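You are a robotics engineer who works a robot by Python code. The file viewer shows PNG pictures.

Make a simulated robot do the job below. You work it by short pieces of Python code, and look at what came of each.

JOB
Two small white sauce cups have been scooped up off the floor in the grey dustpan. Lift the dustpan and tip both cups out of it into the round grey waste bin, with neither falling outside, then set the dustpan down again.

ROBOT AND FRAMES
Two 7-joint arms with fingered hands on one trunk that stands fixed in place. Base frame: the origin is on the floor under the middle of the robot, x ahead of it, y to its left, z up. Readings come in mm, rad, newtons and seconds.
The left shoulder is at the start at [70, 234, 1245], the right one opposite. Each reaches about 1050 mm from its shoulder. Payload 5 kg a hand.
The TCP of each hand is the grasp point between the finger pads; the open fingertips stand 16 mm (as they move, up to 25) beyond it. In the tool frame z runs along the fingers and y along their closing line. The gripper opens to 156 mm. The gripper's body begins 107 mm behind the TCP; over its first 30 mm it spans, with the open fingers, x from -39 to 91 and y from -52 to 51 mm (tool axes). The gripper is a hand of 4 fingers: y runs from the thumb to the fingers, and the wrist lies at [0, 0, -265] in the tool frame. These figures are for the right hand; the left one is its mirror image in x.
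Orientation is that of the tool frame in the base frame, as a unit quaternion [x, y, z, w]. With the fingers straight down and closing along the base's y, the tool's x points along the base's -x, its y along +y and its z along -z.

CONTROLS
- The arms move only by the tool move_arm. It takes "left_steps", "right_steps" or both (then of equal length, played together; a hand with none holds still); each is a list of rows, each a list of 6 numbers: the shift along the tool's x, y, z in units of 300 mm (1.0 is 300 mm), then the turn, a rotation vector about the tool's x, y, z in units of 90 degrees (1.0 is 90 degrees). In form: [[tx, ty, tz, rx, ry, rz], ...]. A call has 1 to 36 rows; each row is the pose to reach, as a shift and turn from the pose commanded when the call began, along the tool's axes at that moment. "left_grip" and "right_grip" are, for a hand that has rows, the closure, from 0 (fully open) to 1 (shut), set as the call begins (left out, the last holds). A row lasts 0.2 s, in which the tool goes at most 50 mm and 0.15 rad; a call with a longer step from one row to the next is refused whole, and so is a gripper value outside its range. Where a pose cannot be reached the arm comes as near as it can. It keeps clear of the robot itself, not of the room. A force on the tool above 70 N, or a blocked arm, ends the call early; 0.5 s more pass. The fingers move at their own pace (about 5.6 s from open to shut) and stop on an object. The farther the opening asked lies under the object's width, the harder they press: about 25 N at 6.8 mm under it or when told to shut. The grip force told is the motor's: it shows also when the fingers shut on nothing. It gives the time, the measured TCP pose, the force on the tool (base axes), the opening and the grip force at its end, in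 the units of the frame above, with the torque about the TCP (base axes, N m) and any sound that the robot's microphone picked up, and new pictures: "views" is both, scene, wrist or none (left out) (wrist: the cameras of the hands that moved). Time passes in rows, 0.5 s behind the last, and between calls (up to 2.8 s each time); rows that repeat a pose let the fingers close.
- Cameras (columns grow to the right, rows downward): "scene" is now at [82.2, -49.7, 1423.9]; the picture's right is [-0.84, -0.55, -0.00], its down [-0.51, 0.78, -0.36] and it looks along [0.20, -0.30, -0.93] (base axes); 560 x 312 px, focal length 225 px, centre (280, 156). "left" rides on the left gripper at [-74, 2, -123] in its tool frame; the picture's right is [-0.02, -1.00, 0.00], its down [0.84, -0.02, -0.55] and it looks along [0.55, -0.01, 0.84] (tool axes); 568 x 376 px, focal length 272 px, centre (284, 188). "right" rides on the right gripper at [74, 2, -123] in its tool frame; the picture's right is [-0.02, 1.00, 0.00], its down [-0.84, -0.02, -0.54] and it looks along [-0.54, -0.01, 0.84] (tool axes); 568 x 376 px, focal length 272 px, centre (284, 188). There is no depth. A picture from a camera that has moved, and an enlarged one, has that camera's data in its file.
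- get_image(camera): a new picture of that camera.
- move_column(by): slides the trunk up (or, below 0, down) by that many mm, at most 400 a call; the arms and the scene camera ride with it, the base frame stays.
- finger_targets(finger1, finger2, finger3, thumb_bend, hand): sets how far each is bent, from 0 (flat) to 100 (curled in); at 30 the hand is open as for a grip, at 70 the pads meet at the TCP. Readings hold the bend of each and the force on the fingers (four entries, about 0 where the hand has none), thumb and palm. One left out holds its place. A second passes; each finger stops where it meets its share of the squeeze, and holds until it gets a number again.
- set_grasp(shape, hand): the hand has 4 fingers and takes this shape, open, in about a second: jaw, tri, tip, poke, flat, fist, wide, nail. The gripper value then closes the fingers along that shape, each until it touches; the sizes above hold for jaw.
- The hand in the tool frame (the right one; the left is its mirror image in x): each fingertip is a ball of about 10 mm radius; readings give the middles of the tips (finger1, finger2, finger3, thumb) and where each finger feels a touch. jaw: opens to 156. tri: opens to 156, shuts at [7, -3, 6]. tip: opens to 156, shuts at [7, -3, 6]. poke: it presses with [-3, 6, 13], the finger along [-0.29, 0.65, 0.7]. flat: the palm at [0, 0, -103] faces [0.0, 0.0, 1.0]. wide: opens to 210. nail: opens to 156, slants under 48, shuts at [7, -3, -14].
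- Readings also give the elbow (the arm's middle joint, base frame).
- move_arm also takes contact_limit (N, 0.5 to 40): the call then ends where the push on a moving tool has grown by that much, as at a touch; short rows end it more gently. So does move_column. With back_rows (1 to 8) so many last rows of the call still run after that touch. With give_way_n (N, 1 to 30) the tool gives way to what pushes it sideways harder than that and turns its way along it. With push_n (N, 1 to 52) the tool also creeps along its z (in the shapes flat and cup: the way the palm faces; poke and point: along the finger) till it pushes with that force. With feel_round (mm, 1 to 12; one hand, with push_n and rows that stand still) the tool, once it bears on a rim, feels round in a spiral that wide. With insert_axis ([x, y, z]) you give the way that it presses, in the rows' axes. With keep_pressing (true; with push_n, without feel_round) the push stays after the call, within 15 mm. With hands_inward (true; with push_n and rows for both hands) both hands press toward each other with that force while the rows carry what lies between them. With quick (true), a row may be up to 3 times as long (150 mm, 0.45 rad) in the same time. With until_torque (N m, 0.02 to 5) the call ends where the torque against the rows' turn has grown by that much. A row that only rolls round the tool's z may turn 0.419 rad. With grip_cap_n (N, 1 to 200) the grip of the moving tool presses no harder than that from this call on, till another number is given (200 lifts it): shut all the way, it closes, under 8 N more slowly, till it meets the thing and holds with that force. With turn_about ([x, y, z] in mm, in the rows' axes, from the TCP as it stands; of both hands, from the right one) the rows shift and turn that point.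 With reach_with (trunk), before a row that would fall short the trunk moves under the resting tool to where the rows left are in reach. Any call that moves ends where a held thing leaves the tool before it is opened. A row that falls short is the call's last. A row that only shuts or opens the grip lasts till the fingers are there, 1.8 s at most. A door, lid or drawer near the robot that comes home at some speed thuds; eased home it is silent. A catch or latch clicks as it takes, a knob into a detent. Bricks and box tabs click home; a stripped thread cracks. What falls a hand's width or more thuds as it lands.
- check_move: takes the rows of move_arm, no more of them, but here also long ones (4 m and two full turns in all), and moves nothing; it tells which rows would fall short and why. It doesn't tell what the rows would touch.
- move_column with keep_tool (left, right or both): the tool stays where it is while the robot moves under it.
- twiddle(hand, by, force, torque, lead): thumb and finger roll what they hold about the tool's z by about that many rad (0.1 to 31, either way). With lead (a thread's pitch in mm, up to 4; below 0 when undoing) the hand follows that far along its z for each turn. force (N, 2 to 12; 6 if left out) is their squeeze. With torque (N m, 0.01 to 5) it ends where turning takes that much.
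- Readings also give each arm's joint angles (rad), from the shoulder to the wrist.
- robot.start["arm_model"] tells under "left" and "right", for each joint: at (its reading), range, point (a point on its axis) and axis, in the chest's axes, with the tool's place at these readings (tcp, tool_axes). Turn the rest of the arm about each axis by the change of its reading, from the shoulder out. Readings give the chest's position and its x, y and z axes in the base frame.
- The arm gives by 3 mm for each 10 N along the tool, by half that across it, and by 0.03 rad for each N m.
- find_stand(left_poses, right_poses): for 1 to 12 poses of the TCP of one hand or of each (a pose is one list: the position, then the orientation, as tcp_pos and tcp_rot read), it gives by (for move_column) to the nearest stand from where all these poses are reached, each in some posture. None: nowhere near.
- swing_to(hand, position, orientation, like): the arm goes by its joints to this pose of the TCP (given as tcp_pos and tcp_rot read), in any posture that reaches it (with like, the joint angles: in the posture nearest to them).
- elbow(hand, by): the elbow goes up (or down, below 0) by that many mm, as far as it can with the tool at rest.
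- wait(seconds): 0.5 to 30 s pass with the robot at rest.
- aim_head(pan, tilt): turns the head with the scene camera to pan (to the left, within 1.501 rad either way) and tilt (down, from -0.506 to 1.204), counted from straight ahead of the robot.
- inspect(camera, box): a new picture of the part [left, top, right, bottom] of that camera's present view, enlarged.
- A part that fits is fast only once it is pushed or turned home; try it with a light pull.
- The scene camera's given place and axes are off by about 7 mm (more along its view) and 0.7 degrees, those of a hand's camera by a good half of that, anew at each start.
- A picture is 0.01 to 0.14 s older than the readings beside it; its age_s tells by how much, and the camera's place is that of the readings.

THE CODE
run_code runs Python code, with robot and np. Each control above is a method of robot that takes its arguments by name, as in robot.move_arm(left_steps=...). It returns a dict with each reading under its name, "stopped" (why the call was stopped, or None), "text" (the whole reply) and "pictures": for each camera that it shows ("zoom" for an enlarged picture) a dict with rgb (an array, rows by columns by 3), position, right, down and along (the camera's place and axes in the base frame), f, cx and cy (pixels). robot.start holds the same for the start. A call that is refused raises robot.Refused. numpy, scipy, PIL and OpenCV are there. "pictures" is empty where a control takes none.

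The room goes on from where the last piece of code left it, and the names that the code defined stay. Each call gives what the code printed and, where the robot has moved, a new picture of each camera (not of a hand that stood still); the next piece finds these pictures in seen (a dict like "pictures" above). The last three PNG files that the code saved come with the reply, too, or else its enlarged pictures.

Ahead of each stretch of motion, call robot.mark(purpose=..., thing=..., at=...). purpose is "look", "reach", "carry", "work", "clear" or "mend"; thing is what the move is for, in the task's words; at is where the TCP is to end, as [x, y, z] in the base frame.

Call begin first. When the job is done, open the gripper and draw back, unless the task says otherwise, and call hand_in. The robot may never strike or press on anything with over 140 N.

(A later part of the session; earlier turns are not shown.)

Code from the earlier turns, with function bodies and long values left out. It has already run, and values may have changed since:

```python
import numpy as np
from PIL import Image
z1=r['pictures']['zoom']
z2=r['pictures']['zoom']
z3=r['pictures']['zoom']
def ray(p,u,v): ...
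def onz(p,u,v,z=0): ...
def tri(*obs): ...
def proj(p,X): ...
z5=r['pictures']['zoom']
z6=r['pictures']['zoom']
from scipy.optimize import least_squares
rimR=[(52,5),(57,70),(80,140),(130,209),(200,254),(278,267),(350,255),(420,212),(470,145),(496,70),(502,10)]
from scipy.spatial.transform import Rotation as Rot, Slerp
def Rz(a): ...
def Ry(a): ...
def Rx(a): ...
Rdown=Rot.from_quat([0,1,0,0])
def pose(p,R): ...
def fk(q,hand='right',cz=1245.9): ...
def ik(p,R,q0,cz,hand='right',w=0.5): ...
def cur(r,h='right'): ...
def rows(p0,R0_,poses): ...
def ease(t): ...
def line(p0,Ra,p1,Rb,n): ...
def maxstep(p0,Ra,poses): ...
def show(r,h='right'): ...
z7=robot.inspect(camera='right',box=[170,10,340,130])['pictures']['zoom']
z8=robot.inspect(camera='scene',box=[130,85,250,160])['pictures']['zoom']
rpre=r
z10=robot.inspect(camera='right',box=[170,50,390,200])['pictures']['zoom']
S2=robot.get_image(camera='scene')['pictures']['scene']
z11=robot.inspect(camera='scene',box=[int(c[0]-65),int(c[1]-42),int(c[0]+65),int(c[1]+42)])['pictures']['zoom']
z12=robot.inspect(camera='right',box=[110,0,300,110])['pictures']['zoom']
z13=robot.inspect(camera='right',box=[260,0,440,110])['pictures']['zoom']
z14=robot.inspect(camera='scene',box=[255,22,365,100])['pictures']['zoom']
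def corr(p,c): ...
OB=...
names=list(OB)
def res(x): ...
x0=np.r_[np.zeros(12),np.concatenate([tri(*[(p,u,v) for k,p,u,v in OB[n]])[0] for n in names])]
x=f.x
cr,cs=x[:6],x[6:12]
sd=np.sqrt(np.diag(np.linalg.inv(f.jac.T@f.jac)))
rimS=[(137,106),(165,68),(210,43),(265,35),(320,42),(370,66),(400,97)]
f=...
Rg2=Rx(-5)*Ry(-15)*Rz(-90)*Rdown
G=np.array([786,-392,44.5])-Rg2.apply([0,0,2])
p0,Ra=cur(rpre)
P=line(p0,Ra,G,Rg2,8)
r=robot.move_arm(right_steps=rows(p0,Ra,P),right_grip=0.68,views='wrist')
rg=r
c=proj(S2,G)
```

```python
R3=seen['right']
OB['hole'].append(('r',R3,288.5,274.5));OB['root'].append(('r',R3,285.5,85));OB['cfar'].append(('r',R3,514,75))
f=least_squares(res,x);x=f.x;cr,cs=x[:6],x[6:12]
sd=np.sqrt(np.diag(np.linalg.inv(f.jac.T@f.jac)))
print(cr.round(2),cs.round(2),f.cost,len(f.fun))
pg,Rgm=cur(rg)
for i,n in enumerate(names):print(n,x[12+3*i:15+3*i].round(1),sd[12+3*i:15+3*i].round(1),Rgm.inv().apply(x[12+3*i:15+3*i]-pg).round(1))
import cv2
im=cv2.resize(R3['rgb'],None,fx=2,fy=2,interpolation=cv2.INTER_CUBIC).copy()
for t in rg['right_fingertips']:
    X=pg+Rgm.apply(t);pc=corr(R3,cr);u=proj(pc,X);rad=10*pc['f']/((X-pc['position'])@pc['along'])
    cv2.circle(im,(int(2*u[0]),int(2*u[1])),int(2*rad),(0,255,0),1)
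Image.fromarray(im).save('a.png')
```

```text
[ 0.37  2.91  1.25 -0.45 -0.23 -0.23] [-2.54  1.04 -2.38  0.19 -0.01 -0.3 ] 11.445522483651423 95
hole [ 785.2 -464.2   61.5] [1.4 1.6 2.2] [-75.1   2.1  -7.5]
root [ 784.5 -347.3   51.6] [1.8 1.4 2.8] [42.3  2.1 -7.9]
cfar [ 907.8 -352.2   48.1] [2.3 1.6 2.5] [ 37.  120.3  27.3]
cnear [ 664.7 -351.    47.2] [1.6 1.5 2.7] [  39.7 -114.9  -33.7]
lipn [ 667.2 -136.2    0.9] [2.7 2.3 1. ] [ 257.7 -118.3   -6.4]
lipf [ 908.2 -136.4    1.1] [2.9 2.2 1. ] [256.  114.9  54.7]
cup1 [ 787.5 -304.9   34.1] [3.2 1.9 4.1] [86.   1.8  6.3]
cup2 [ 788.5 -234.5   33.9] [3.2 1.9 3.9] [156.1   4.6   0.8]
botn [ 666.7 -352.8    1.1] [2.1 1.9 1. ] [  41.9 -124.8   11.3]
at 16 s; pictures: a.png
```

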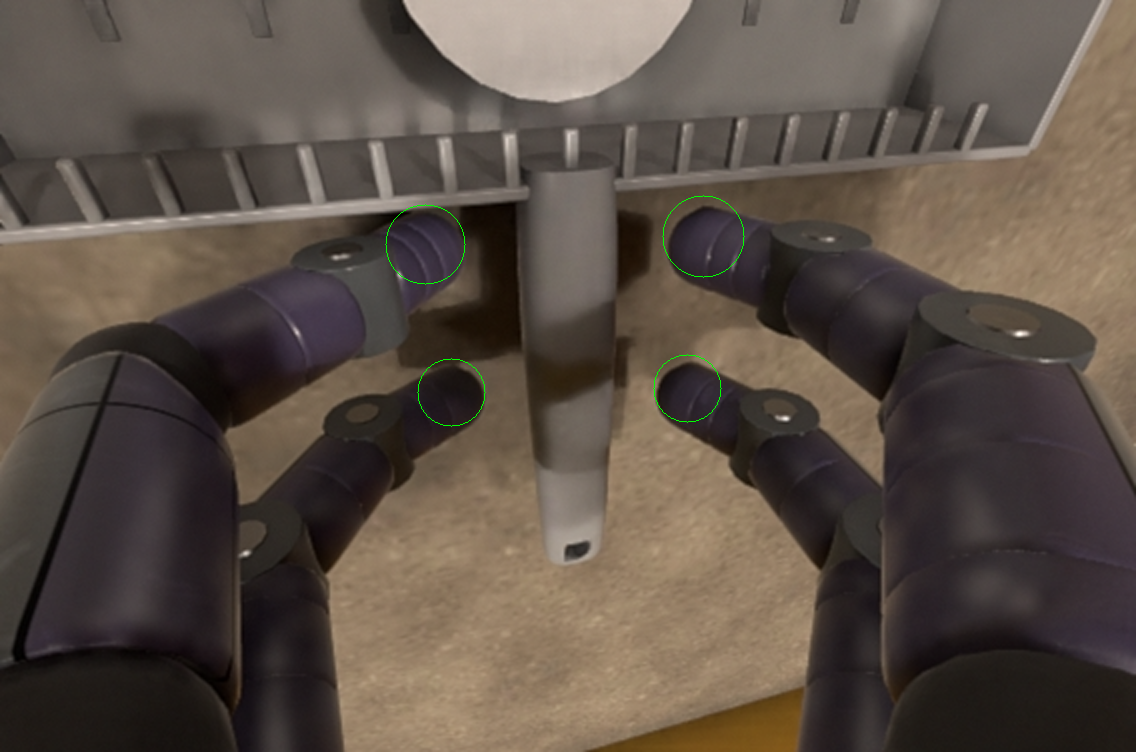

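```python
r=robot.move_arm(right_steps=[[0,0,0,0,0,0]],right_grip=1.0)
show(r);rc=r;print(r['text'])
```

```text
stopped: None t 18.3
  tcp_pos [784.4, -389.7, 47.6]
  tcp_rot [0.695, 0.706, 0.058, 0.12]
  force [-0.3, 0.0, 0.6]
  wrist_torque [-0.03, 0.16, -0.01]
  grip_width 20.0
  gripper_force 25.2
  finger forces [21.7, 22.1, 22.6, 0.0, 21.2, 0.0]
  fingertips [[22.0, 18.1, 6.0], [-22.2, 16.9, 5.8], [-22.3, -17.6, 5.0], [22.4, -18.2, 5.0]]
  joint angles [0.684, 0.333, -0.557, 0.78, 0.473, -1.094, 0.152]
  elbow [304.8, -334.3, 421.5]
  chest [0.5, 0.6, 665.4] left [451.9, 81.5, 240.3] [195.0, 411.4, 388.1]
time: 18.3
left_tcp_pos: [451.9, 81.5, 240.3]
left_tcp_rot: [0.0, 1.0, 0.0, 0.0]
left_force: [0.2, -0.2, -0.1]
left_mean force: [-0.07, -0.16, -0.08]
left_wrist_torque: [-0.01, 0.03, 0.0]
left_grip_width: 155.8
left_gripper_force: 0.1
left_shape: jaw
left_bend: [30.0, 30.0, 30.0, 30.0]
left_finger forces: [0.1, 0.0, 0.1, 0.0, 0.0, 0.0]
left_fingertips: [[-21.4, 87.5, 5.9], [22.0, 87.0, 6.6], [22.5, -87.7, 5.6], [-21.7, -88.2, 6.0]]
left_joint angles: [0.356, 0.597, -0.881, 2.239, 0.696, -1.913, 2.693]
left_elbow: [195.0, 411.4, 388.1]
right_tcp_pos: [784.4, -389.7, 47.6]
right_tcp_rot: [0.695, 0.706, 0.058, 0.12]
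right_force: [-0.3, 0.0, 0.6]
right_mean force: [0.1, -0.3, -0.15]
right_wrist_torque: [-0.03, 0.16, -0.01]
right_grip_width: 20.0
right_gripper_force: 25.2
right_shape: jaw
right_bend: [66.0, 66.0, 66.0, 65.0]
right_finger forces: [21.7, 22.1, 22.6, 0.0, 21.2, 0.0]
right_fingertips: [[22.0, 18.1, 6.0], [-22.2, 16.9, 5.8], [-22.3, -17.6, 5.0], [22.4, -18.2, 5.0]]
right_touch: [[22.0, 10.7, 4.0], [-22.8, 11.1, 4.2], [-22.3, -11.8, 6.8], [21.4, -12.4, 6.0]]
right_joint angles: [0.684, 0.333, -0.557, 0.78, 0.473, -1.094, 0.152]
right_elbow: [304.8, -334.3, 421.5]
right joints allow a turn about the tool's z of: [3.142, -3.316]
trunk travel left (down, up): [-51.0, 889.0]
chest position: [0.5, 0.6, 665.4]
chest axes: [[1.0, 0.0, -0.0003], [0.0, 1.0, 0.0002], [0.0003, -0.0002, 1.0]]
head pan, tilt: [-0.993, 1.201]
at 18 s; pictures: scene, right
```

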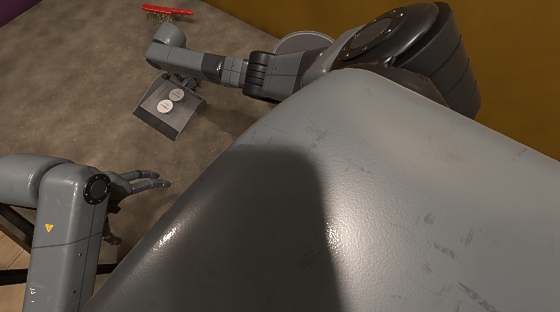

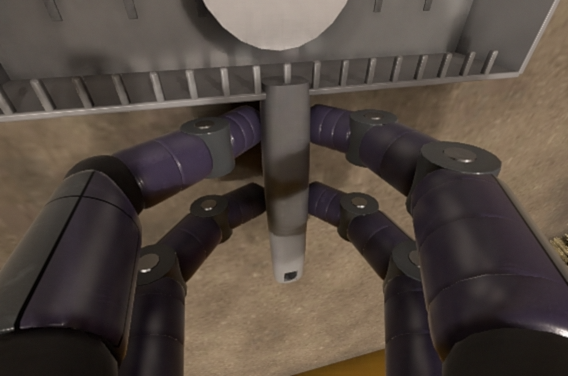

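```python
R4=seen['right']
pc_,Rc_=cur(rc)   # pose with the pan flat on the floor
LIP=np.array([787.5,-136,0.])
lip_t=Rc_.inv().apply(LIP-pc_)
up=pc_+[-5,0,50];Rup=Rx(8)*Rc_
P=line(pc_,Rc_,up,Rup,7)
robot.mark(purpose='carry',thing='dustpan with the two sauce cups',at=[630,-545,370])
r=robot.move_arm(right_steps=rows(pc_,Rc_,P),views='wrist')
show(r);ru=r;print(r['right_touch'])
c=proj(S2,[786,-270,100]);z15=robot.inspect(camera='scene',box=[int(c[0]-65),int(c[1]-42),int(c[0]+65),int(c[1]+42)])['pictures']['zoom']
```

```text
stopped: None t 20.2
  tcp_pos [780.8, -392.4, 97.9]
  tcp_rot [0.702, 0.7, 0.105, 0.074]
  force [0.4, -0.1, -3.1]
  wrist_torque [-0.48, 0.05, 0.03]
  grip_width 20.0
  gripper_force 25.2
  finger forces [20.9, 23.1, 23.4, 0.0, 21.1, 0.0]
  fingertips [[22.1, 16.7, 6.0], [-22.1, 17.4, 5.7], [-22.3, -17.6, 5.0], [22.4, -18.2, 5.0]]
  joint angles [0.639, 0.407, -0.44, 0.969, 0.595, -1.229, 0.098]
  elbow [288.1, -361.6, 418.8]
  chest [0.6, 0.6, 665.4] left [451.9, 81.5, 240.2] [195.0, 411.4, 388.1]
[[21.9, 10.5, 5.6], [-22.5, 10.8, 3.2], [-21.5, -11.5, 6.3], [22.5, -11.9, 6.5]]
at 20 s; pictures: scene, right, 040_zoom.png
```

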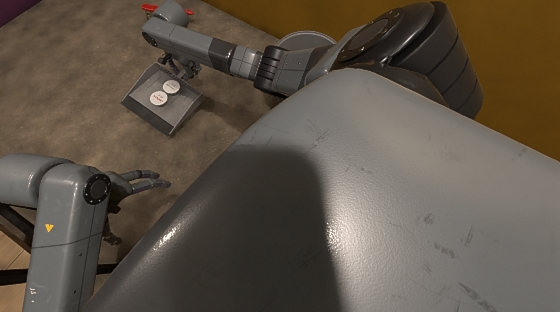

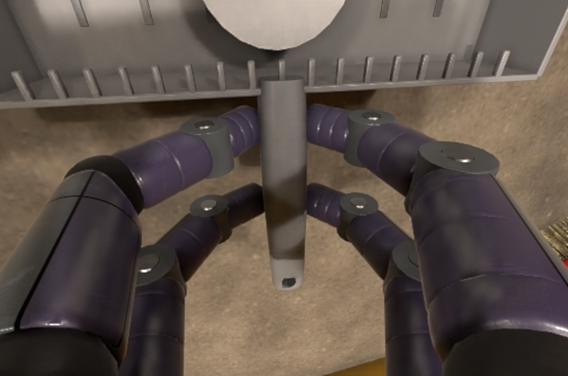

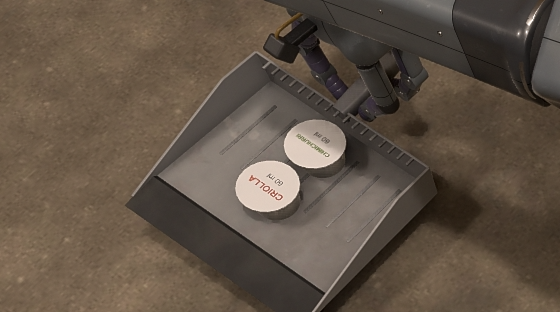

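```python
R5=seen['right']
MP={n:x[12+3*i:15+3*i].copy() for i,n in enumerate(names)}
# comb teeth tips as extra model points (from the picture before closing)
for n,(u,v) in dict(tn=(34,80),tf=(490,53)).items():
    MP[n]=onz(corr(R3,cr),u,v,47);print(n,MP[n].round(1))
print(onz(corr(z12,cr),128,119,47),onz(corr(z12,cr),183,118,47),onz(corr(z13,cr),437,87,47))
z16=robot.inspect(camera='scene',box=[105,55,225,145])['pictures']['zoom']
Image.fromarray(R5['rgb']).resize((1136,752),Image.LANCZOS).save('a.png')
Image.fromarray(z16['rgb']).resize((1120,624),Image.LANCZOS).save('b.png')
```

```text
tn [ 697.1 -340.8   47. ]
tf [ 887.3 -341.7   47. ]
[ 685.98654246 -338.79038329   47.        ] [ 698.51679115 -339.19037373   47.        ] [ 886.59293532 -339.28023381   47.        ]
at 20 s; pictures: a.png, b.png
```

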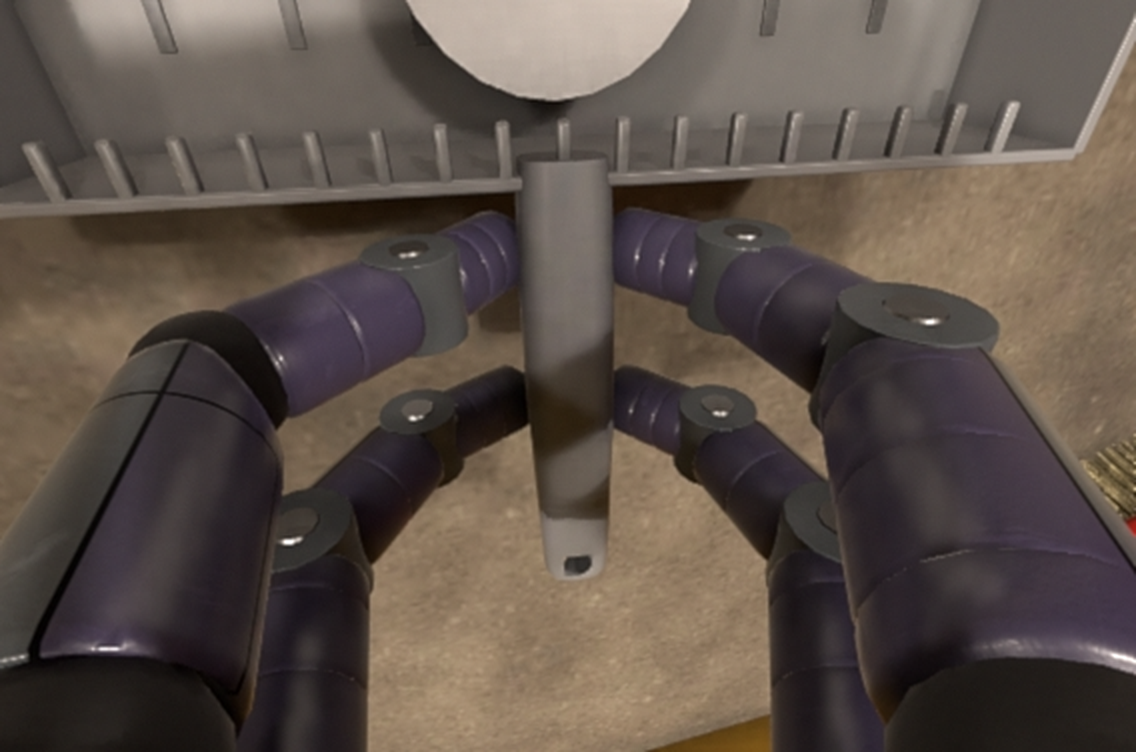

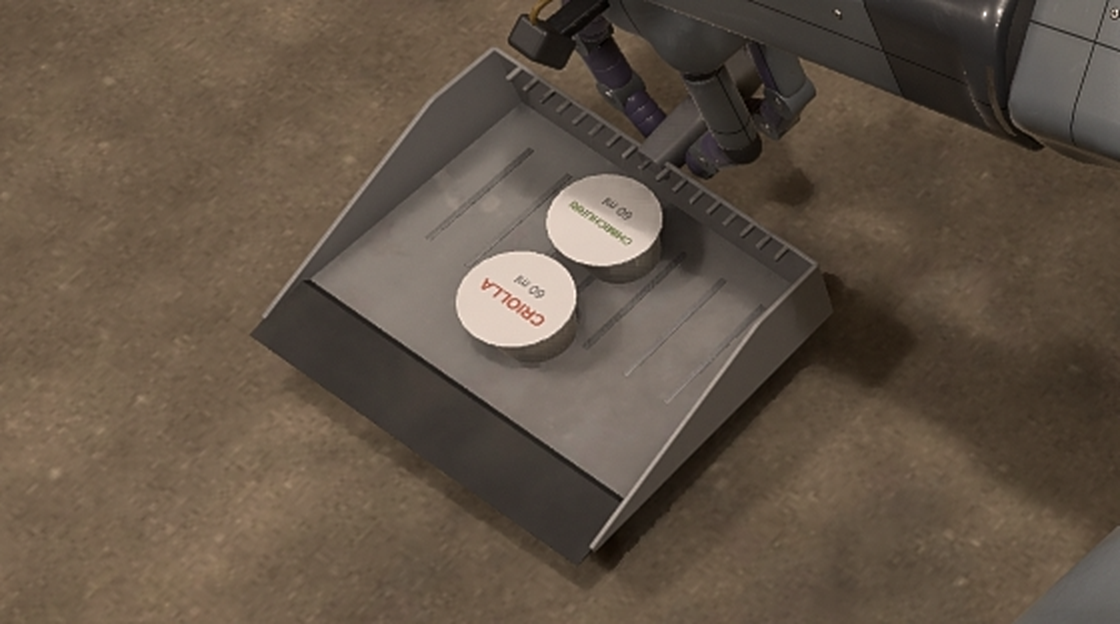

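```python
MP['tn']=np.array([686,-339.5,47.]);MP['tf']=np.array([887,-340.5,47.])
def panfit(obs,M0=Rot.identity(),t0=None):
    # world = t + M (model - pc_)
    def f(y):
        M=Rot.from_rotvec(y[3:])*M0;o=[]
        for n,k,p,u,v in obs:
            pc=corr(p,cr if k=='r' else cs) if k!='l' else p
            X=y[:3]+M.apply(MP[n]-pc_);d=np.linalg.norm(X-pc['position'])
            o.append((proj(pc,X)-[u,v])/p['f']*d/(0.8+0.0015*d))
        return np.concatenate(o)
    r=least_squares(f,np.r_[t0,0,0,0]);return r.x[:3],Rot.from_rotvec(r.x[3:])*M0,np.abs(r.fun).max()
obs=[('hole','r',R5,289,282.5),('root','r',R5,282,81),('cfar','r',R5,538,77),('tn','r',R5,16,73),('tf','r',R5,507,51),
('cfar','s',z16,248,24.5),('cnear','s',z16,409,133),('botn','s',z16,416,155),('lipn','s',z16,290,282),('lipf','s',z16,125,167)]
pu,Ru=cur(ru)
t,M,e=panfit(obs,t0=pu);print(t.round(1),M.as_euler('yxz',degrees=True).round(1),e)
print('hand turn',(Ru*Rc_.inv()).as_euler('yxz',degrees=True).round(1))
for n in ('lipn','lipf','botn'):print(n,(t+M.apply(MP[n]-pc_)).round())
t2,M2,e=panfit(obs[:5],t0=pu);print(t2.round(1),M2.as_euler('yxz',degrees=True).round(1),e)
```

```text
[ 779.7 -390.   100.3] [-7.   2.9  0.4] 1.44944609134168
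hand turn [-0.1  7.6 -0.1]
lipn [ 667. -135.   52.]
lipf [ 907. -135.   82.]
botn [ 668. -351.   42.]
[ 780.4 -390.1  100.6] [-6.4  3.5  0.3] 0.5918017600030101
at 20 s; pictures: none, as the robot has not moved
```

```python
robot.mark(purpose='carry',thing='dustpan with the two sauce cups',at=[630,-530,360])
r=robot.move_column(by=270)
show(r);rh=r;print(r['right_touch'])
R6=robot.get_image(camera='right')['pictures']['right']
z17=robot.inspect(camera='scene',box=[105,55,225,145])['pictures']['zoom']
Image.fromarray(R6['rgb']).resize((1136,752),Image.LANCZOS).save('a.png')
Image.fromarray(z17['rgb']).resize((1120,624),Image.LANCZOS).save('b.png')
```

```text
stopped: None t 24.1
  tcp_pos [781.3, -391.4, 367.5]
  tcp_rot [0.703, 0.699, 0.108, 0.072]
  force [0.1, 0.3, -4.0]
  wrist_torque [-0.43, 0.01, 0.0]
  grip_width 20.0
  gripper_force 24.9
  finger forces [21.0, 22.5, 23.3, 0.0, 20.8, 0.1]
  fingertips [[22.1, 16.7, 6.0], [-22.1, 17.4, 5.7], [-22.3, -17.6, 5.0], [22.4, -18.2, 5.0]]
  joint angles [0.637, 0.412, -0.445, 0.972, 0.606, -1.222, 0.099]
  elbow [290.4, -361.6, 689.1]
  chest [0.9, -0.3, 935.0] left [451.3, 81.0, 508.2] [192.1, 414.4, 655.9]
[[22.2, 9.3, 4.8], [-21.5, 10.6, 4.3], [-22.2, -12.7, 5.9], [21.7, -11.4, 5.8]]
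at 24 s; pictures: scene, right, left, a.png, b.png
```

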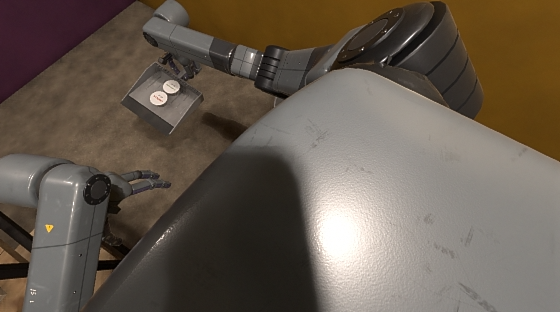

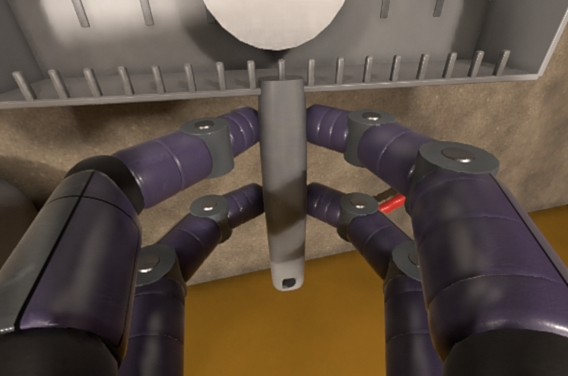

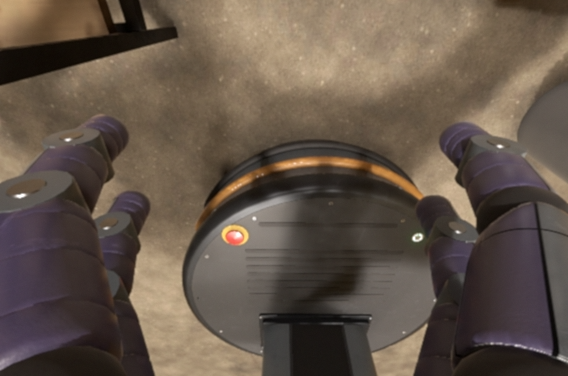

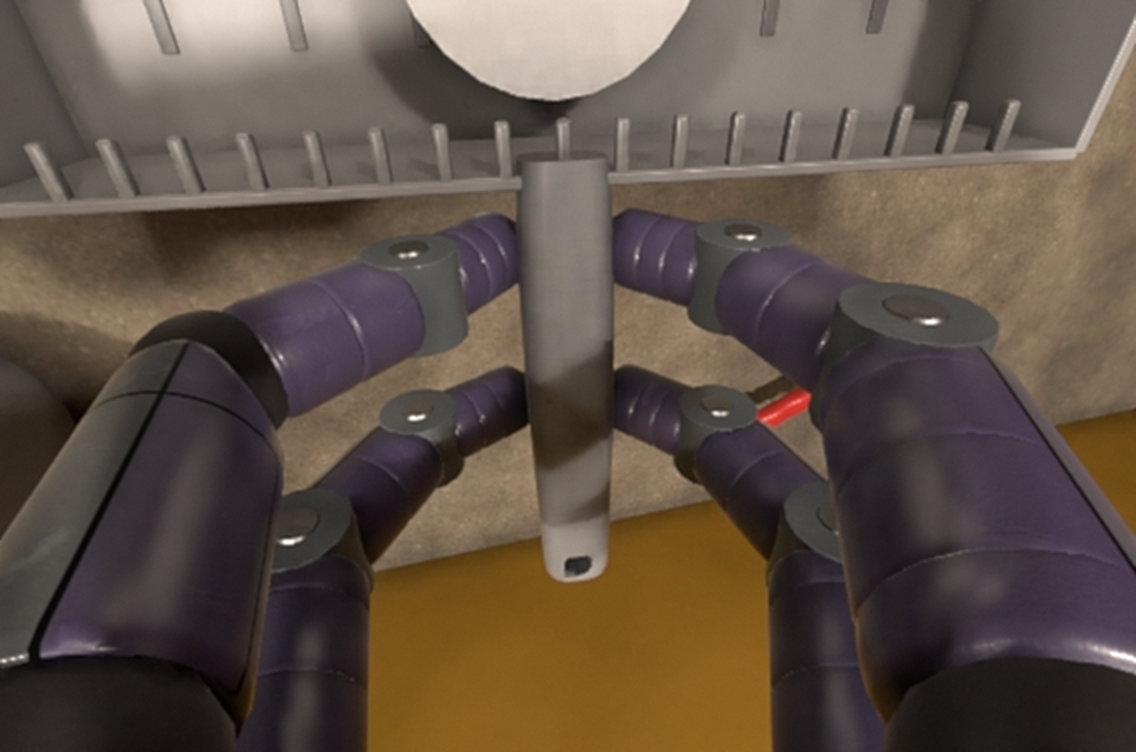

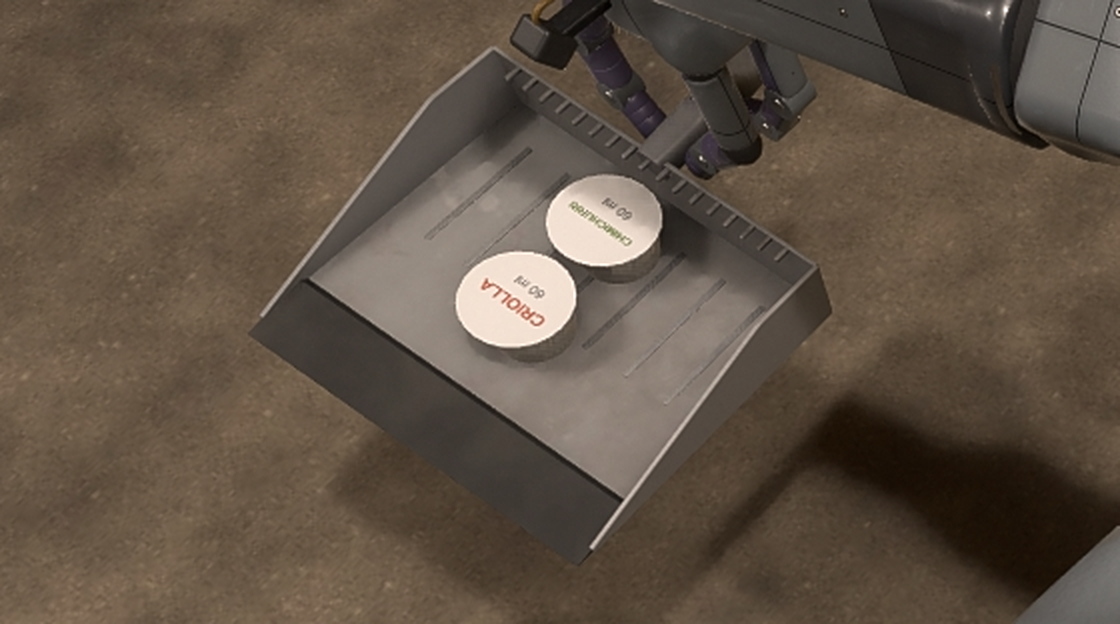

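```python
C=Ru.inv()*M
org_t=Ru.inv().apply(t-pu)
lip_t=Ru.inv().apply(t+M.apply(LIP-pc_)-pu)
def hand_for(lip,Mp):
    Rh=Mp*C.inv();return np.array(lip)-Rh.apply(lip_t),Rh
def pan_pts(p,Rh,ns=('lipn','lipf','botn','botf')):
    return np.array([p+Rh.apply(org_t)+(Rh*C).apply(MP[n]-pc_) for n in ns])
MP['botf']=np.array([907,-352.5,1.])
P_=np.array([onz(corr(z3,cr),u,v,270) for u,v in rimR]+[onz(corr(z14,cs),u,v,270) for u,v in rimS])[:,:2]
fb=least_squares(lambda c:np.linalg.norm(P_-c[:2],axis=1)-c[2],[300,-580,140]);print(fb.x,np.abs(fb.fun).max())
BIN=np.r_[fb.x[:2],270.]
YAW=100
ph,Rh=cur(rh)
pb,Rb=hand_for(BIN+Rz(YAW).apply([0,-45,42]),Rz(YAW)*Rx(3))
P=line(ph,Rh,pb,Rb,22)
print(pb,maxstep(ph,Rh,P),min(pan_pts(*q)[:,2].min() for q in P))
ck=robot.check_move(right_steps=rows(ph,Rh,P+[hand_for(BIN+Rz(YAW).apply([0,-45,22]),Rz(YAW)*Rx(-a)) for a in (5,12,20,28,36,44,52,60)]))
print(ck['text'])
if 'every row is in reach' in ck['text']:
    robot.mark(purpose='carry',thing='dustpan with the two sauce cups',at=[float(v) for v in pb])
    r=robot.move_arm(right_steps=rows(ph,Rh,P));show(r);rb=r
    p,Rr=cur(rb);print((Rz(-YAW)*Rr*C).as_euler('yxz',degrees=True).round(1),pan_pts(p,Rr).round())
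    z18=robot.inspect(camera='scene',box=[190,30,330,130])['pictures']['zoom']
```

```text
[ 323.62553854 -581.89743129  120.5528852 ] 2.347845024049974
[ 622.66499872 -531.51884156  343.71970788] (np.float64(14.5), 0.119) 301.66789500815725
every row is in reach
right fingertips at the last pose, as now bent (base frame): [[445.0, -546.0, 515.0], [465.0, -542.0, 553.0], [475.0, -576.0, 551.0], [454.0, -580.0, 513.0]]
stopped: None t 29.7
  tcp_pos [623.3, -531.2, 341.7]
  tcp_rot [-0.085, 0.994, 0.064, -0.029]
  force [0.8, 0.2, -3.4]
  wrist_torque [0.07, -0.45, -0.02]
  grip_width 19.8
  gripper_force 24.8
  finger forces [22.0, 22.0, 23.1, 0.0, 20.9, 0.0]
  fingertips [[22.1, 16.7, 6.0], [-22.1, 17.4, 5.7], [-22.3, -17.6, 5.0], [22.4, -18.2, 5.0]]
  joint angles [0.555, 0.756, -0.569, 1.026, 1.037, -1.429, -1.784]
  elbow [232.1, -458.9, 721.9]
  chest [0.8, -0.5, 935.1] left [451.1, 83.2, 510.0] [194.0, 412.5, 656.9]
[-0.   3.   0.1] [[ 390. -693.  311.]
 [ 348. -455.  311.]
 [ 603. -655.  300.]
 [ 560. -419.  300.]]
at 30 s; pictures: scene, right, 049_zoom.png
```

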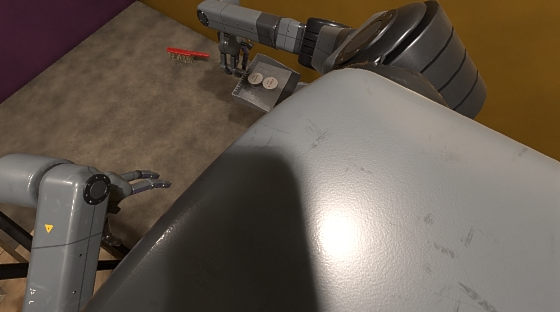

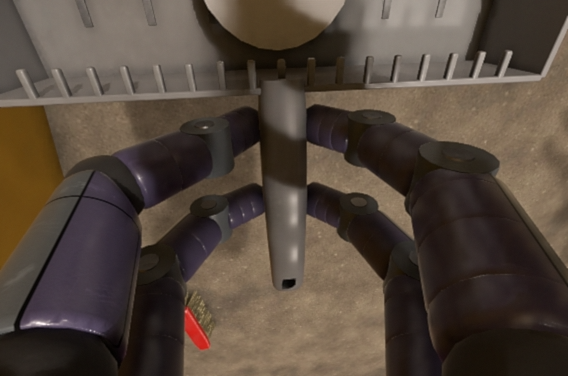

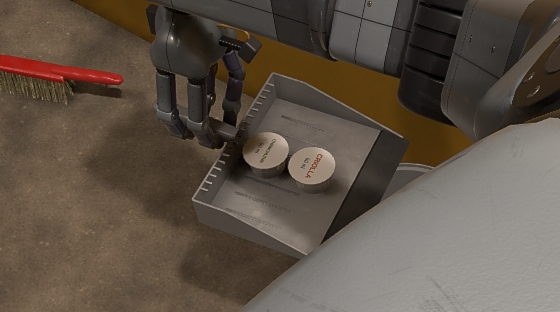

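```python
R7=seen['right']
obs=[('hole','r',R7,289,283.5),('root','r',R7,282,81),('cfar','r',R7,542,77),('tn','r',R7,24,71.5),('tf','r',R7,510,51),
('cfar','s',z18,273,73),('cnear','s',z18,192,200),('botn','s',z18,198,222),('lipf','s',z18,410,140)]
p,Rr=cur(rb)
t3,M3,e=panfit(obs,M0=Rz(YAW),t0=p);print(t3.round(1),(Rz(-YAW)*M3).as_euler('yxz',degrees=True).round(1),e,(t3+M3.apply(LIP-pc_)).round())
t4,M4,e=panfit(obs[:5],M0=Rz(YAW),t0=p);print(t4.round(1),(Rz(-YAW)*M4).as_euler('yxz',degrees=True).round(1),e,(t4+M4.apply(LIP-pc_)).round())
def overlay(pic,c,name,pts=()):
    im=cv2.resize(pic['rgb'],None,fx=2,fy=2,interpolation=cv2.INTER_CUBIC).copy();pc=corr(pic,c)
    for a in np.radians(np.arange(0,360,6)):
        u=proj(pc,BIN+120.5*np.array([np.cos(a),np.sin(a),0]));cv2.circle(im,(int(2*u[0]),int(2*u[1])),1,(0,255,0),-1)
    for X in pts:
        u=proj(pc,X);cv2.circle(im,(int(2*u[0]),int(2*u[1])),3,(255,0,0),-1)
    Image.fromarray(im).save(name)
overlay(z18,cs,'a.png',list(pan_pts(p,Rr))+[p+Rr.apply(lip_t),BIN])
```

```text
[ 624.9 -557.   338.6] [-53.4   4.7  20.5] 69.31401030537124 [ 385. -652.  334.]
[ 620.6 -532.6  344.6] [-1.   2.4  0.1] 0.5938702508802846 [ 368. -574.  308.]
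at 30 s; pictures: a.png
```

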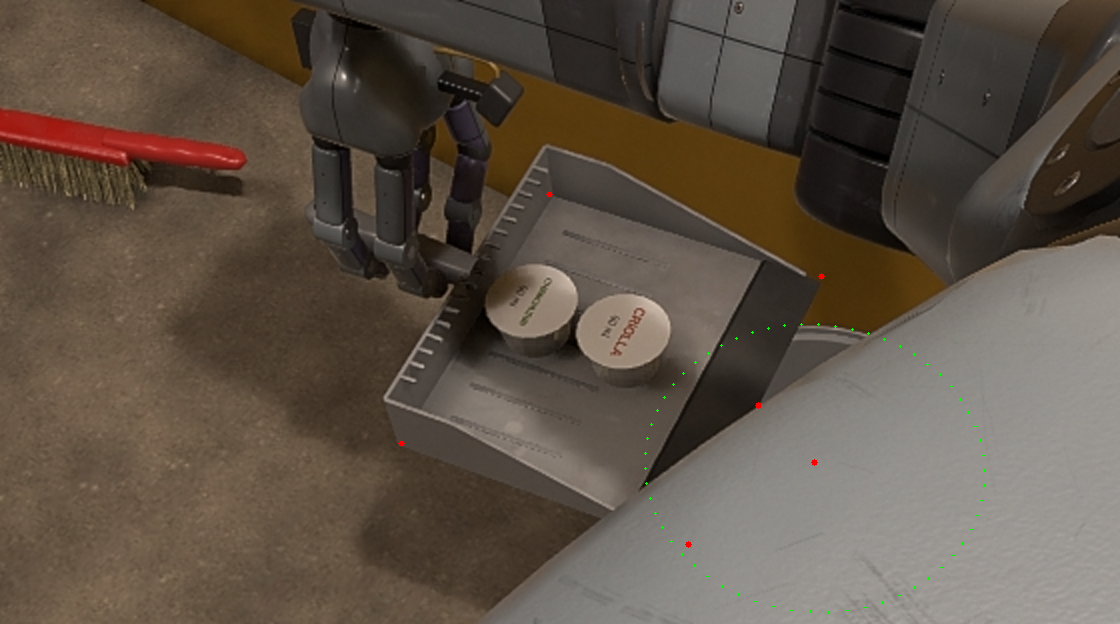

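```python
obs=obs[:5]+[('cnear','s',z18,273,73),('cfar','s',z18,192,200),('botf','s',z18,198,222),('lipn','s',z18,410,140)]
t3,M3,e=panfit(obs,M0=Rz(YAW),t0=p);print((Rz(-YAW)*M3).as_euler('yxz',degrees=True).round(1),e,(t3+M3.apply(LIP-pc_)).round())
assert e<3
C=Rr.inv()*M3;org_t=Rr.inv().apply(t3-p);lip_t=Rr.inv().apply(t3+M3.apply(LIP-pc_)-p)
lip0=p+Rr.apply(lip_t);lip1=BIN+Rz(YAW).apply([0,-45,24])
n=20;sl=Slerp([0,1],Rot.concatenate([M3,Rz(YAW)*Rx(-40)]))
P=[hand_for(lip0+(lip1-lip0)*ease(min(1,2*i/n)),sl(ease(i/n))) for i in range(1,n+1)]
print(maxstep(p,Rr,P))
robot.mark(purpose='work',thing='tip both sauce cups from the dustpan into the waste bin',at=[float(v) for v in P[-1][0]])
r=robot.move_arm(right_steps=rows(p,Rr,P));show(r);rt=r
print([l for l in r['text'].split('\n') if 'sound' in l or 'hear' in l or 'thud' in l])
z19=robot.inspect(camera='scene',box=[200,10,350,120])['pictures']['zoom']
```

```text
[-0.9  2.5  0.1] 1.2688643671142164 [ 368. -573.  308.]
(np.float64(14.4), 0.055)
stopped: None t 34.6
  tcp_pos [533.7, -547.2, 495.7]
  tcp_rot [-0.103, 0.932, 0.086, 0.337]
  force [0.1, -0.6, -3.4]
  wrist_torque [0.05, -0.25, 0.02]
  grip_width 19.7
  gripper_force 25.2
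  finger forces [23.2, 20.7, 22.4, 0.0, 21.6, 0.0]
  fingertips [[22.1, 16.7, 6.0], [-21.5, 17.0, 6.0], [-22.3, -17.6, 5.0], [22.4, -18.2, 5.0]]
  joint angles [-0.756, 0.915, 0.552, 1.974, 1.321, -0.829, -1.902]
  elbow [-43.8, -526.0, 770.9]
  chest [0.2, -0.5, 935.9] left [451.0, 83.2, 510.0] [197.2, 410.0, 654.8]
['heard: thud']
at 35 s; pictures: scene, right, 052_zoom.png
```

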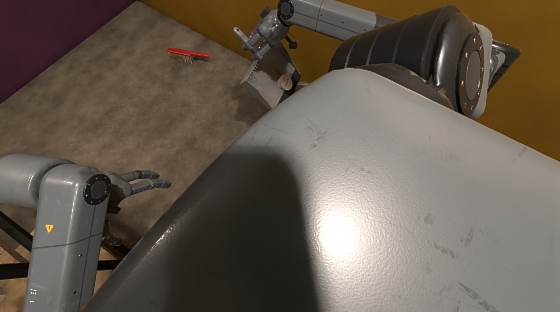

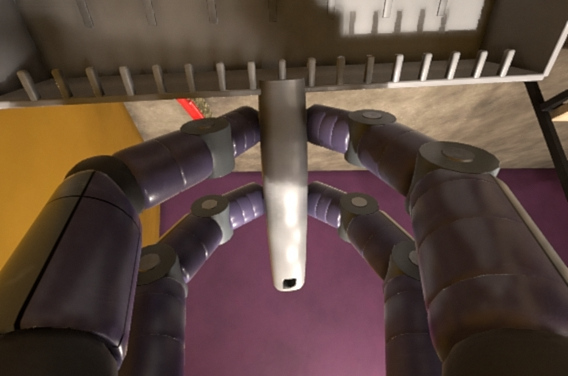

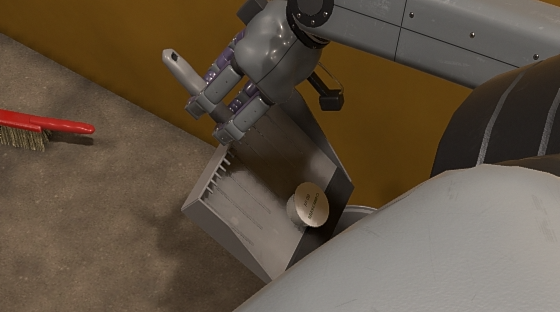

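```python
p,Rr=cur(rt);Mn=Rr*C;lip0=p+Rr.apply(lip_t)
print((Rz(-YAW)*Mn).as_euler('yxz',degrees=True).round(1),lip0.round())
o,d=ray(corr(z19,cs),311,204);nrm=Mn.apply([0,0,1]);X=o+d*((lip0+34*nrm-o)@nrm)/(d@nrm)
cp=Mn.inv().apply(X-lip0);print('cup in pan',cp.round(),X.round())
assert abs(cp[0])<25
n=12;sl=Slerp([0,1],Rot.concatenate([Mn,Rz(YAW)*Rx(-64)]))
lip1=BIN+Rz(YAW).apply([0,-48,20])
P=[hand_for(lip0+(lip1-lip0)*ease(i/n),sl(ease(i/n))) for i in range(1,n+1)]
ck=robot.check_move(right_steps=rows(p,Rr,P));print(maxstep(p,Rr,P),ck['text'])
assert 'every row is in reach' in ck['text']
robot.mark(purpose='work',thing='tip the second sauce cup from the dustpan into the waste bin',at=[float(v) for v in P[-1][0]])
r=robot.move_arm(right_steps=rows(p,Rr,P));show(r);rt2=r
print([l for l in r['text'].split('\n') if 'heard' in l])
z20=robot.inspect(camera='scene',box=[200,10,350,120])['pictures']['zoom']
```

```text
[ -0.  -40.4   0.3] [ 370. -575.  295.]
cup in pan [-10. -71.  34.] [ 403. -579.  367.]
(np.float64(12.8), 0.051) every row is in reach
right fingertips at the last pose, as now bent (base frame): [[432.0, -547.0, 518.0], [451.0, -544.0, 558.0], [460.0, -578.0, 556.0], [441.0, -581.0, 517.0]]
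stopped: None t 37.5
  tcp_pos [441.4, -562.8, 539.4]
  tcp_rot [-0.103, 0.844, 0.094, 0.518]
  force [1.4, 0.5, -2.2]
  wrist_torque [0.01, -0.09, 0.01]
  grip_width 19.6
  gripper_force 24.9
  finger forces [24.1, 20.1, 21.7, 0.1, 22.6, 0.1]
  fingertips [[22.1, 16.7, 6.0], [-21.5, 17.0, 6.0], [-22.3, -18.3, 6.0], [22.4, -18.2, 5.0]]
  joint angles [-0.843, 0.419, 0.853, 2.08, 1.721, -0.857, -2.559]
  elbow [-145.5, -398.2, 714.1]
  chest [0.0, -0.9, 935.2] left [451.2, 83.0, 510.3] [197.2, 410.0, 654.8]
['heard: thud']
at 37 s; pictures: scene, right, 056_zoom.png
```

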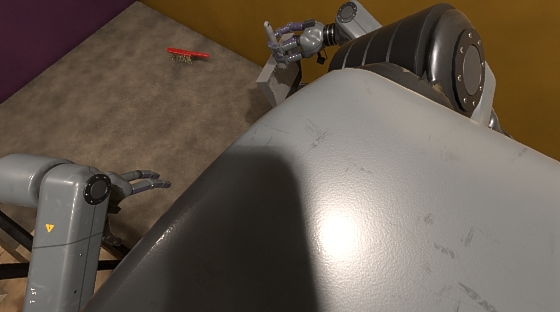

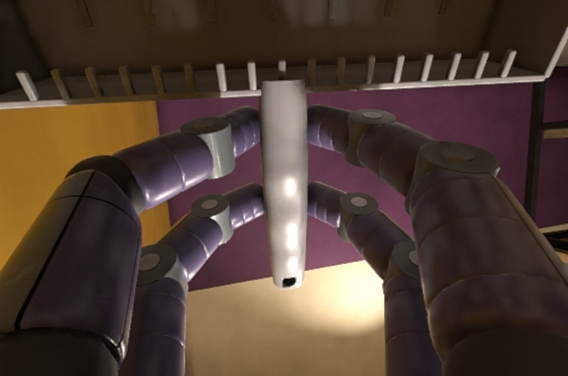

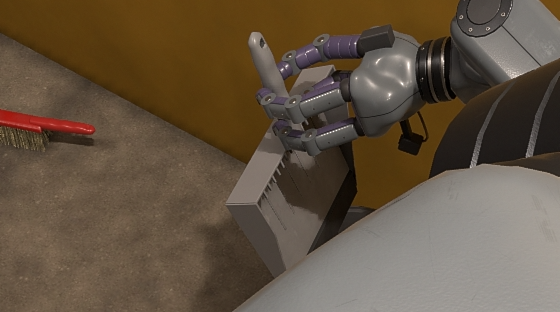

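```python
p,Rr=cur(rt2)
pf,Rf=hand_for(LIP+[-15,0,0],Rot.identity())
for cz in (665,645,635,620):
    q,e=ik(pf,Rf,np.array(rc['right_joint angles']),cz);print(cz,q.round(2),round(e,1))
print(pf,Rf.apply([0,0,1]))
pa=pf+[0,0,330]
n=26;P=[]
e0=(Rr*C).as_euler('yxz',degrees=True);print(e0)
for i in range(1,n+1):
    a=ease(i/n);b=ease(min(1,i/(0.8*n)))
    Mp=Rot.from_euler('yxz',[e0[0]*(1-a),e0[1]*(1-b),e0[2]*(1-a)],degrees=True)
    P.append((p+(pa-p)*a,Mp*C.inv()))
print(maxstep(p,Rr,P),[int(pan_pts(*q)[:,2].min()) for q in P],min(pan_pts(*q)[:,1].min() for q in P))
ck=robot.check_move(right_steps=rows(p,Rr,P));print(ck['text'])
```

```text
665 [ 0.82  0.29 -0.54  0.56  0.6  -1.17  0.03] 0.0
645 [ 0.78  0.32 -0.52  0.68  0.59 -1.24  0.06] 0.0
635 [ 0.76  0.34 -0.51  0.73  0.58 -1.27  0.07] 0.0
620 [ 0.75  0.35 -0.5   0.8   0.58 -1.31  0.08] 0.0
[ 770.10966422 -392.63937298   44.72842875] [ 0.11675615  0.00311144 -0.99315574]
[  0.32288907 -63.53076056 100.11008181]
(np.float64(23.3), 0.127) [290, 289, 289, 289, 289, 290, 293, 296, 300, 306, 313, 320, 327, 335, 341, 347, 351, 354, 354, 352, 346, 341, 336, 333, 331, 330] -691.5982500792754
every row is in reach
right fingertips at the last pose, as now bent (base frame): [[788.0, -372.0, 373.0], [788.0, -416.0, 373.0], [753.0, -416.0, 368.0], [754.0, -372.0, 370.0]]
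at 37 s; pictures: scene
```

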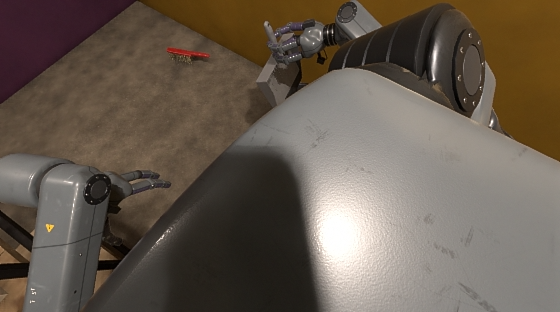

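```python
robot.mark(purpose='carry',thing='empty dustpan back to the floor',at=[float(v) for v in pf])
r=robot.move_arm(right_steps=rows(p,Rr,P),views='both');show(r);ra=r
Image.fromarray(r['pictures']['scene']['rgb']).resize((1120,624),Image.LANCZOS).save('a.png')
```

```text
stopped: None t 43.1
  tcp_pos [770.7, -392.8, 377.2]
  tcp_rot [0.706, 0.705, 0.042, 0.041]
  force [0.4, 0.4, -3.0]
  wrist_torque [-0.27, 0.02, 0.0]
  grip_width 19.3
  gripper_force 24.9
  finger forces [23.7, 20.6, 22.2, 0.1, 21.7, 0.0]
  fingertips [[22.1, 16.7, 6.0], [-21.5, 17.0, 6.0], [-21.7, -18.2, 4.9], [22.4, -18.2, 5.0]]
  joint angles [0.728, 0.204, -0.145, 0.787, 0.257, -1.388, -0.042]
  elbow [324.3, -300.2, 699.8]
  chest [0.3, -0.8, 934.7] left [451.2, 83.1, 510.1] [197.2, 410.0, 654.8]
at 43 s; pictures: scene, right, a.png
```

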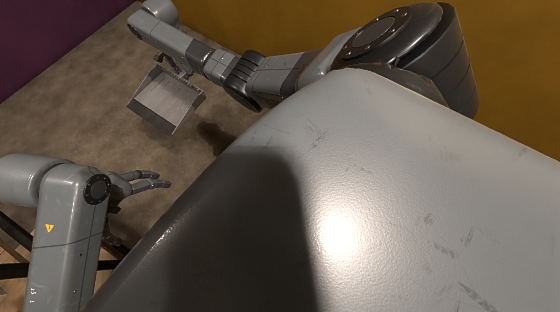

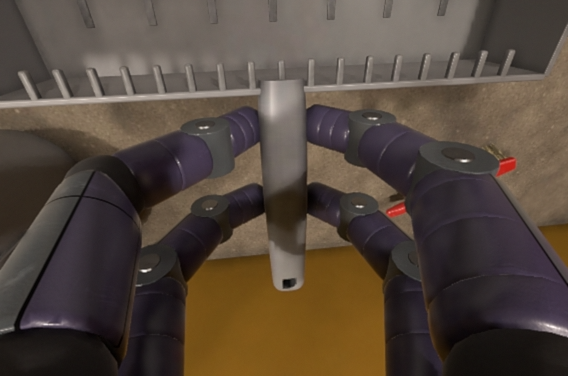

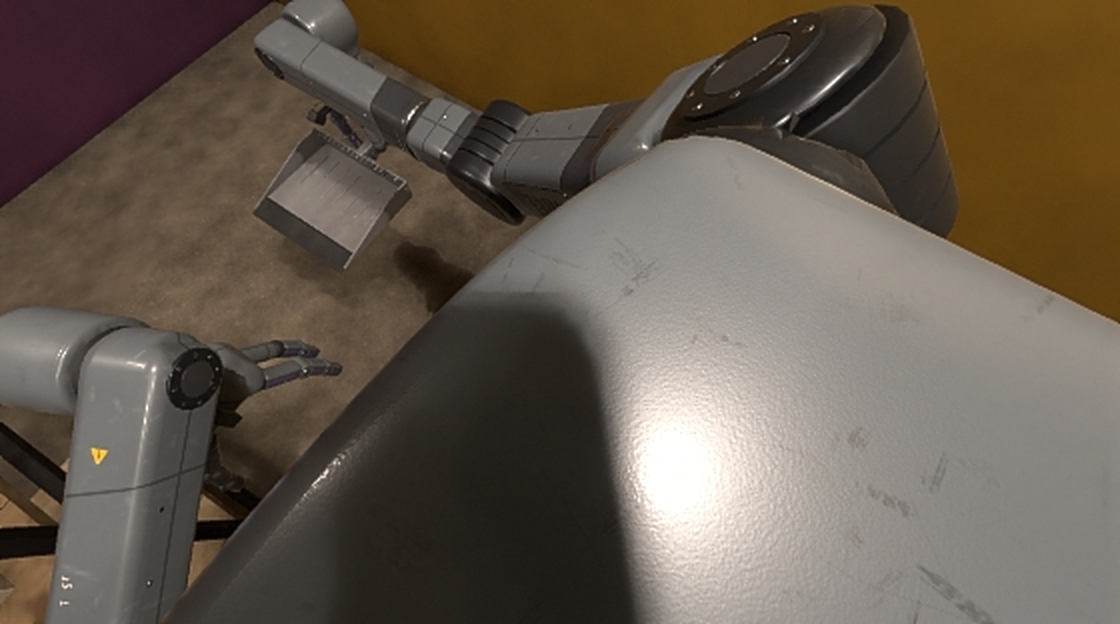

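```python
R8=seen['right'];p,Rr=cur(ra)
obs=[('hole','r',R8,289,283.5),('root','r',R8,282,81),('cfar','r',R8,545,77),('tn','r',R8,23,71.5),('tf','r',R8,512,50)]
t3,M3,e=panfit(obs,t0=p);print(M3.as_euler('yxz',degrees=True).round(1),e)
assert e<2.5 and M3.magnitude()<0.08
C=Rr.inv()*M3;org_t=Rr.inv().apply(t3-p);lip_t=Rr.inv().apply(t3+M3.apply(LIP-pc_)-p)
print(pan_pts(p,Rr).round())
r=robot.move_column(by=-300);show(r)
assert r['stopped'] is None
p,Rr=cur(r)
pf,Rf=hand_for(LIP+[-15,0,-2],Rot.identity());print(pf)
P=line(p,Rr,pf,Rf,9)
r=robot.move_arm(right_steps=rows(p,Rr,P),contact_limit=4);show(r);rd=r
print(pan_pts(*cur(r)).round(1))
robot.inspect(camera='scene',box=[110,57,240,141])
```

```text
[-0.4  0.3  0.1] 0.601782050255921
[[ 653. -138.  332.]
 [ 894. -138.  334.]
 [ 653. -355.  331.]
 [ 894. -354.  333.]]
stopped: None t 47.1
  tcp_pos [771.8, -393.8, 76.9]
  tcp_rot [0.706, 0.705, 0.045, 0.041]
  force [0.3, -0.7, -1.7]
  wrist_torque [-0.27, 0.01, -0.02]
  grip_width 19.9
  gripper_force 24.8
  finger forces [24.1, 20.8, 22.3, 0.0, 22.6, 0.0]
  fingertips [[22.1, 16.7, 6.0], [-21.5, 17.0, 6.0], [-21.7, -18.2, 4.9], [22.4, -18.2, 5.0]]
  joint angles [0.724, 0.199, -0.129, 0.791, 0.246, -1.389, -0.049]
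  elbow [325.0, -299.7, 399.2]
  chest [1.2, -0.0, 635.1] left [450.8, 81.4, 209.4] [195.4, 410.6, 358.9]
[ 769.31835644 -390.78394743   44.39697566]
stopped: stopped in row 9 (right hand): the force on the tool changed by as much as was asked; the commanded pose now lies on the row's line, as far along as the tool got t 49.5
  tcp_pos [769.5, -392.7, 47.4]
  tcp_rot [0.707, 0.705, 0.038, 0.041]
  force [-0.7, 0.9, -1.6]
  wrist_torque [-0.26, 0.06, -0.02]
  grip_width 20.0
  gripper_force 25.1
  finger forces [25.1, 20.7, 22.2, 0.0, 23.9, 0.0]
  fingertips [[22.1, 16.7, 6.0], [-21.5, 17.0, 6.0], [-21.7, -18.2, 4.9], [22.4, -18.2, 5.0]]
  joint angles [0.759, 0.187, -0.157, 0.665, 0.25, -1.304, -0.049]
  elbow [336.2, -292.9, 408.8]
  chest [1.1, 0.1, 635.1] left [450.4, 82.2, 210.2] [195.4, 410.6, 358.9]
[[ 652.2 -138.2    1.7]
 [ 893.2 -138.3    2.2]
 [ 651.9 -354.8    1.9]
 [ 892.2 -354.3    2.1]]
at 50 s; pictures: scene, right, left, 064_zoom.png
```

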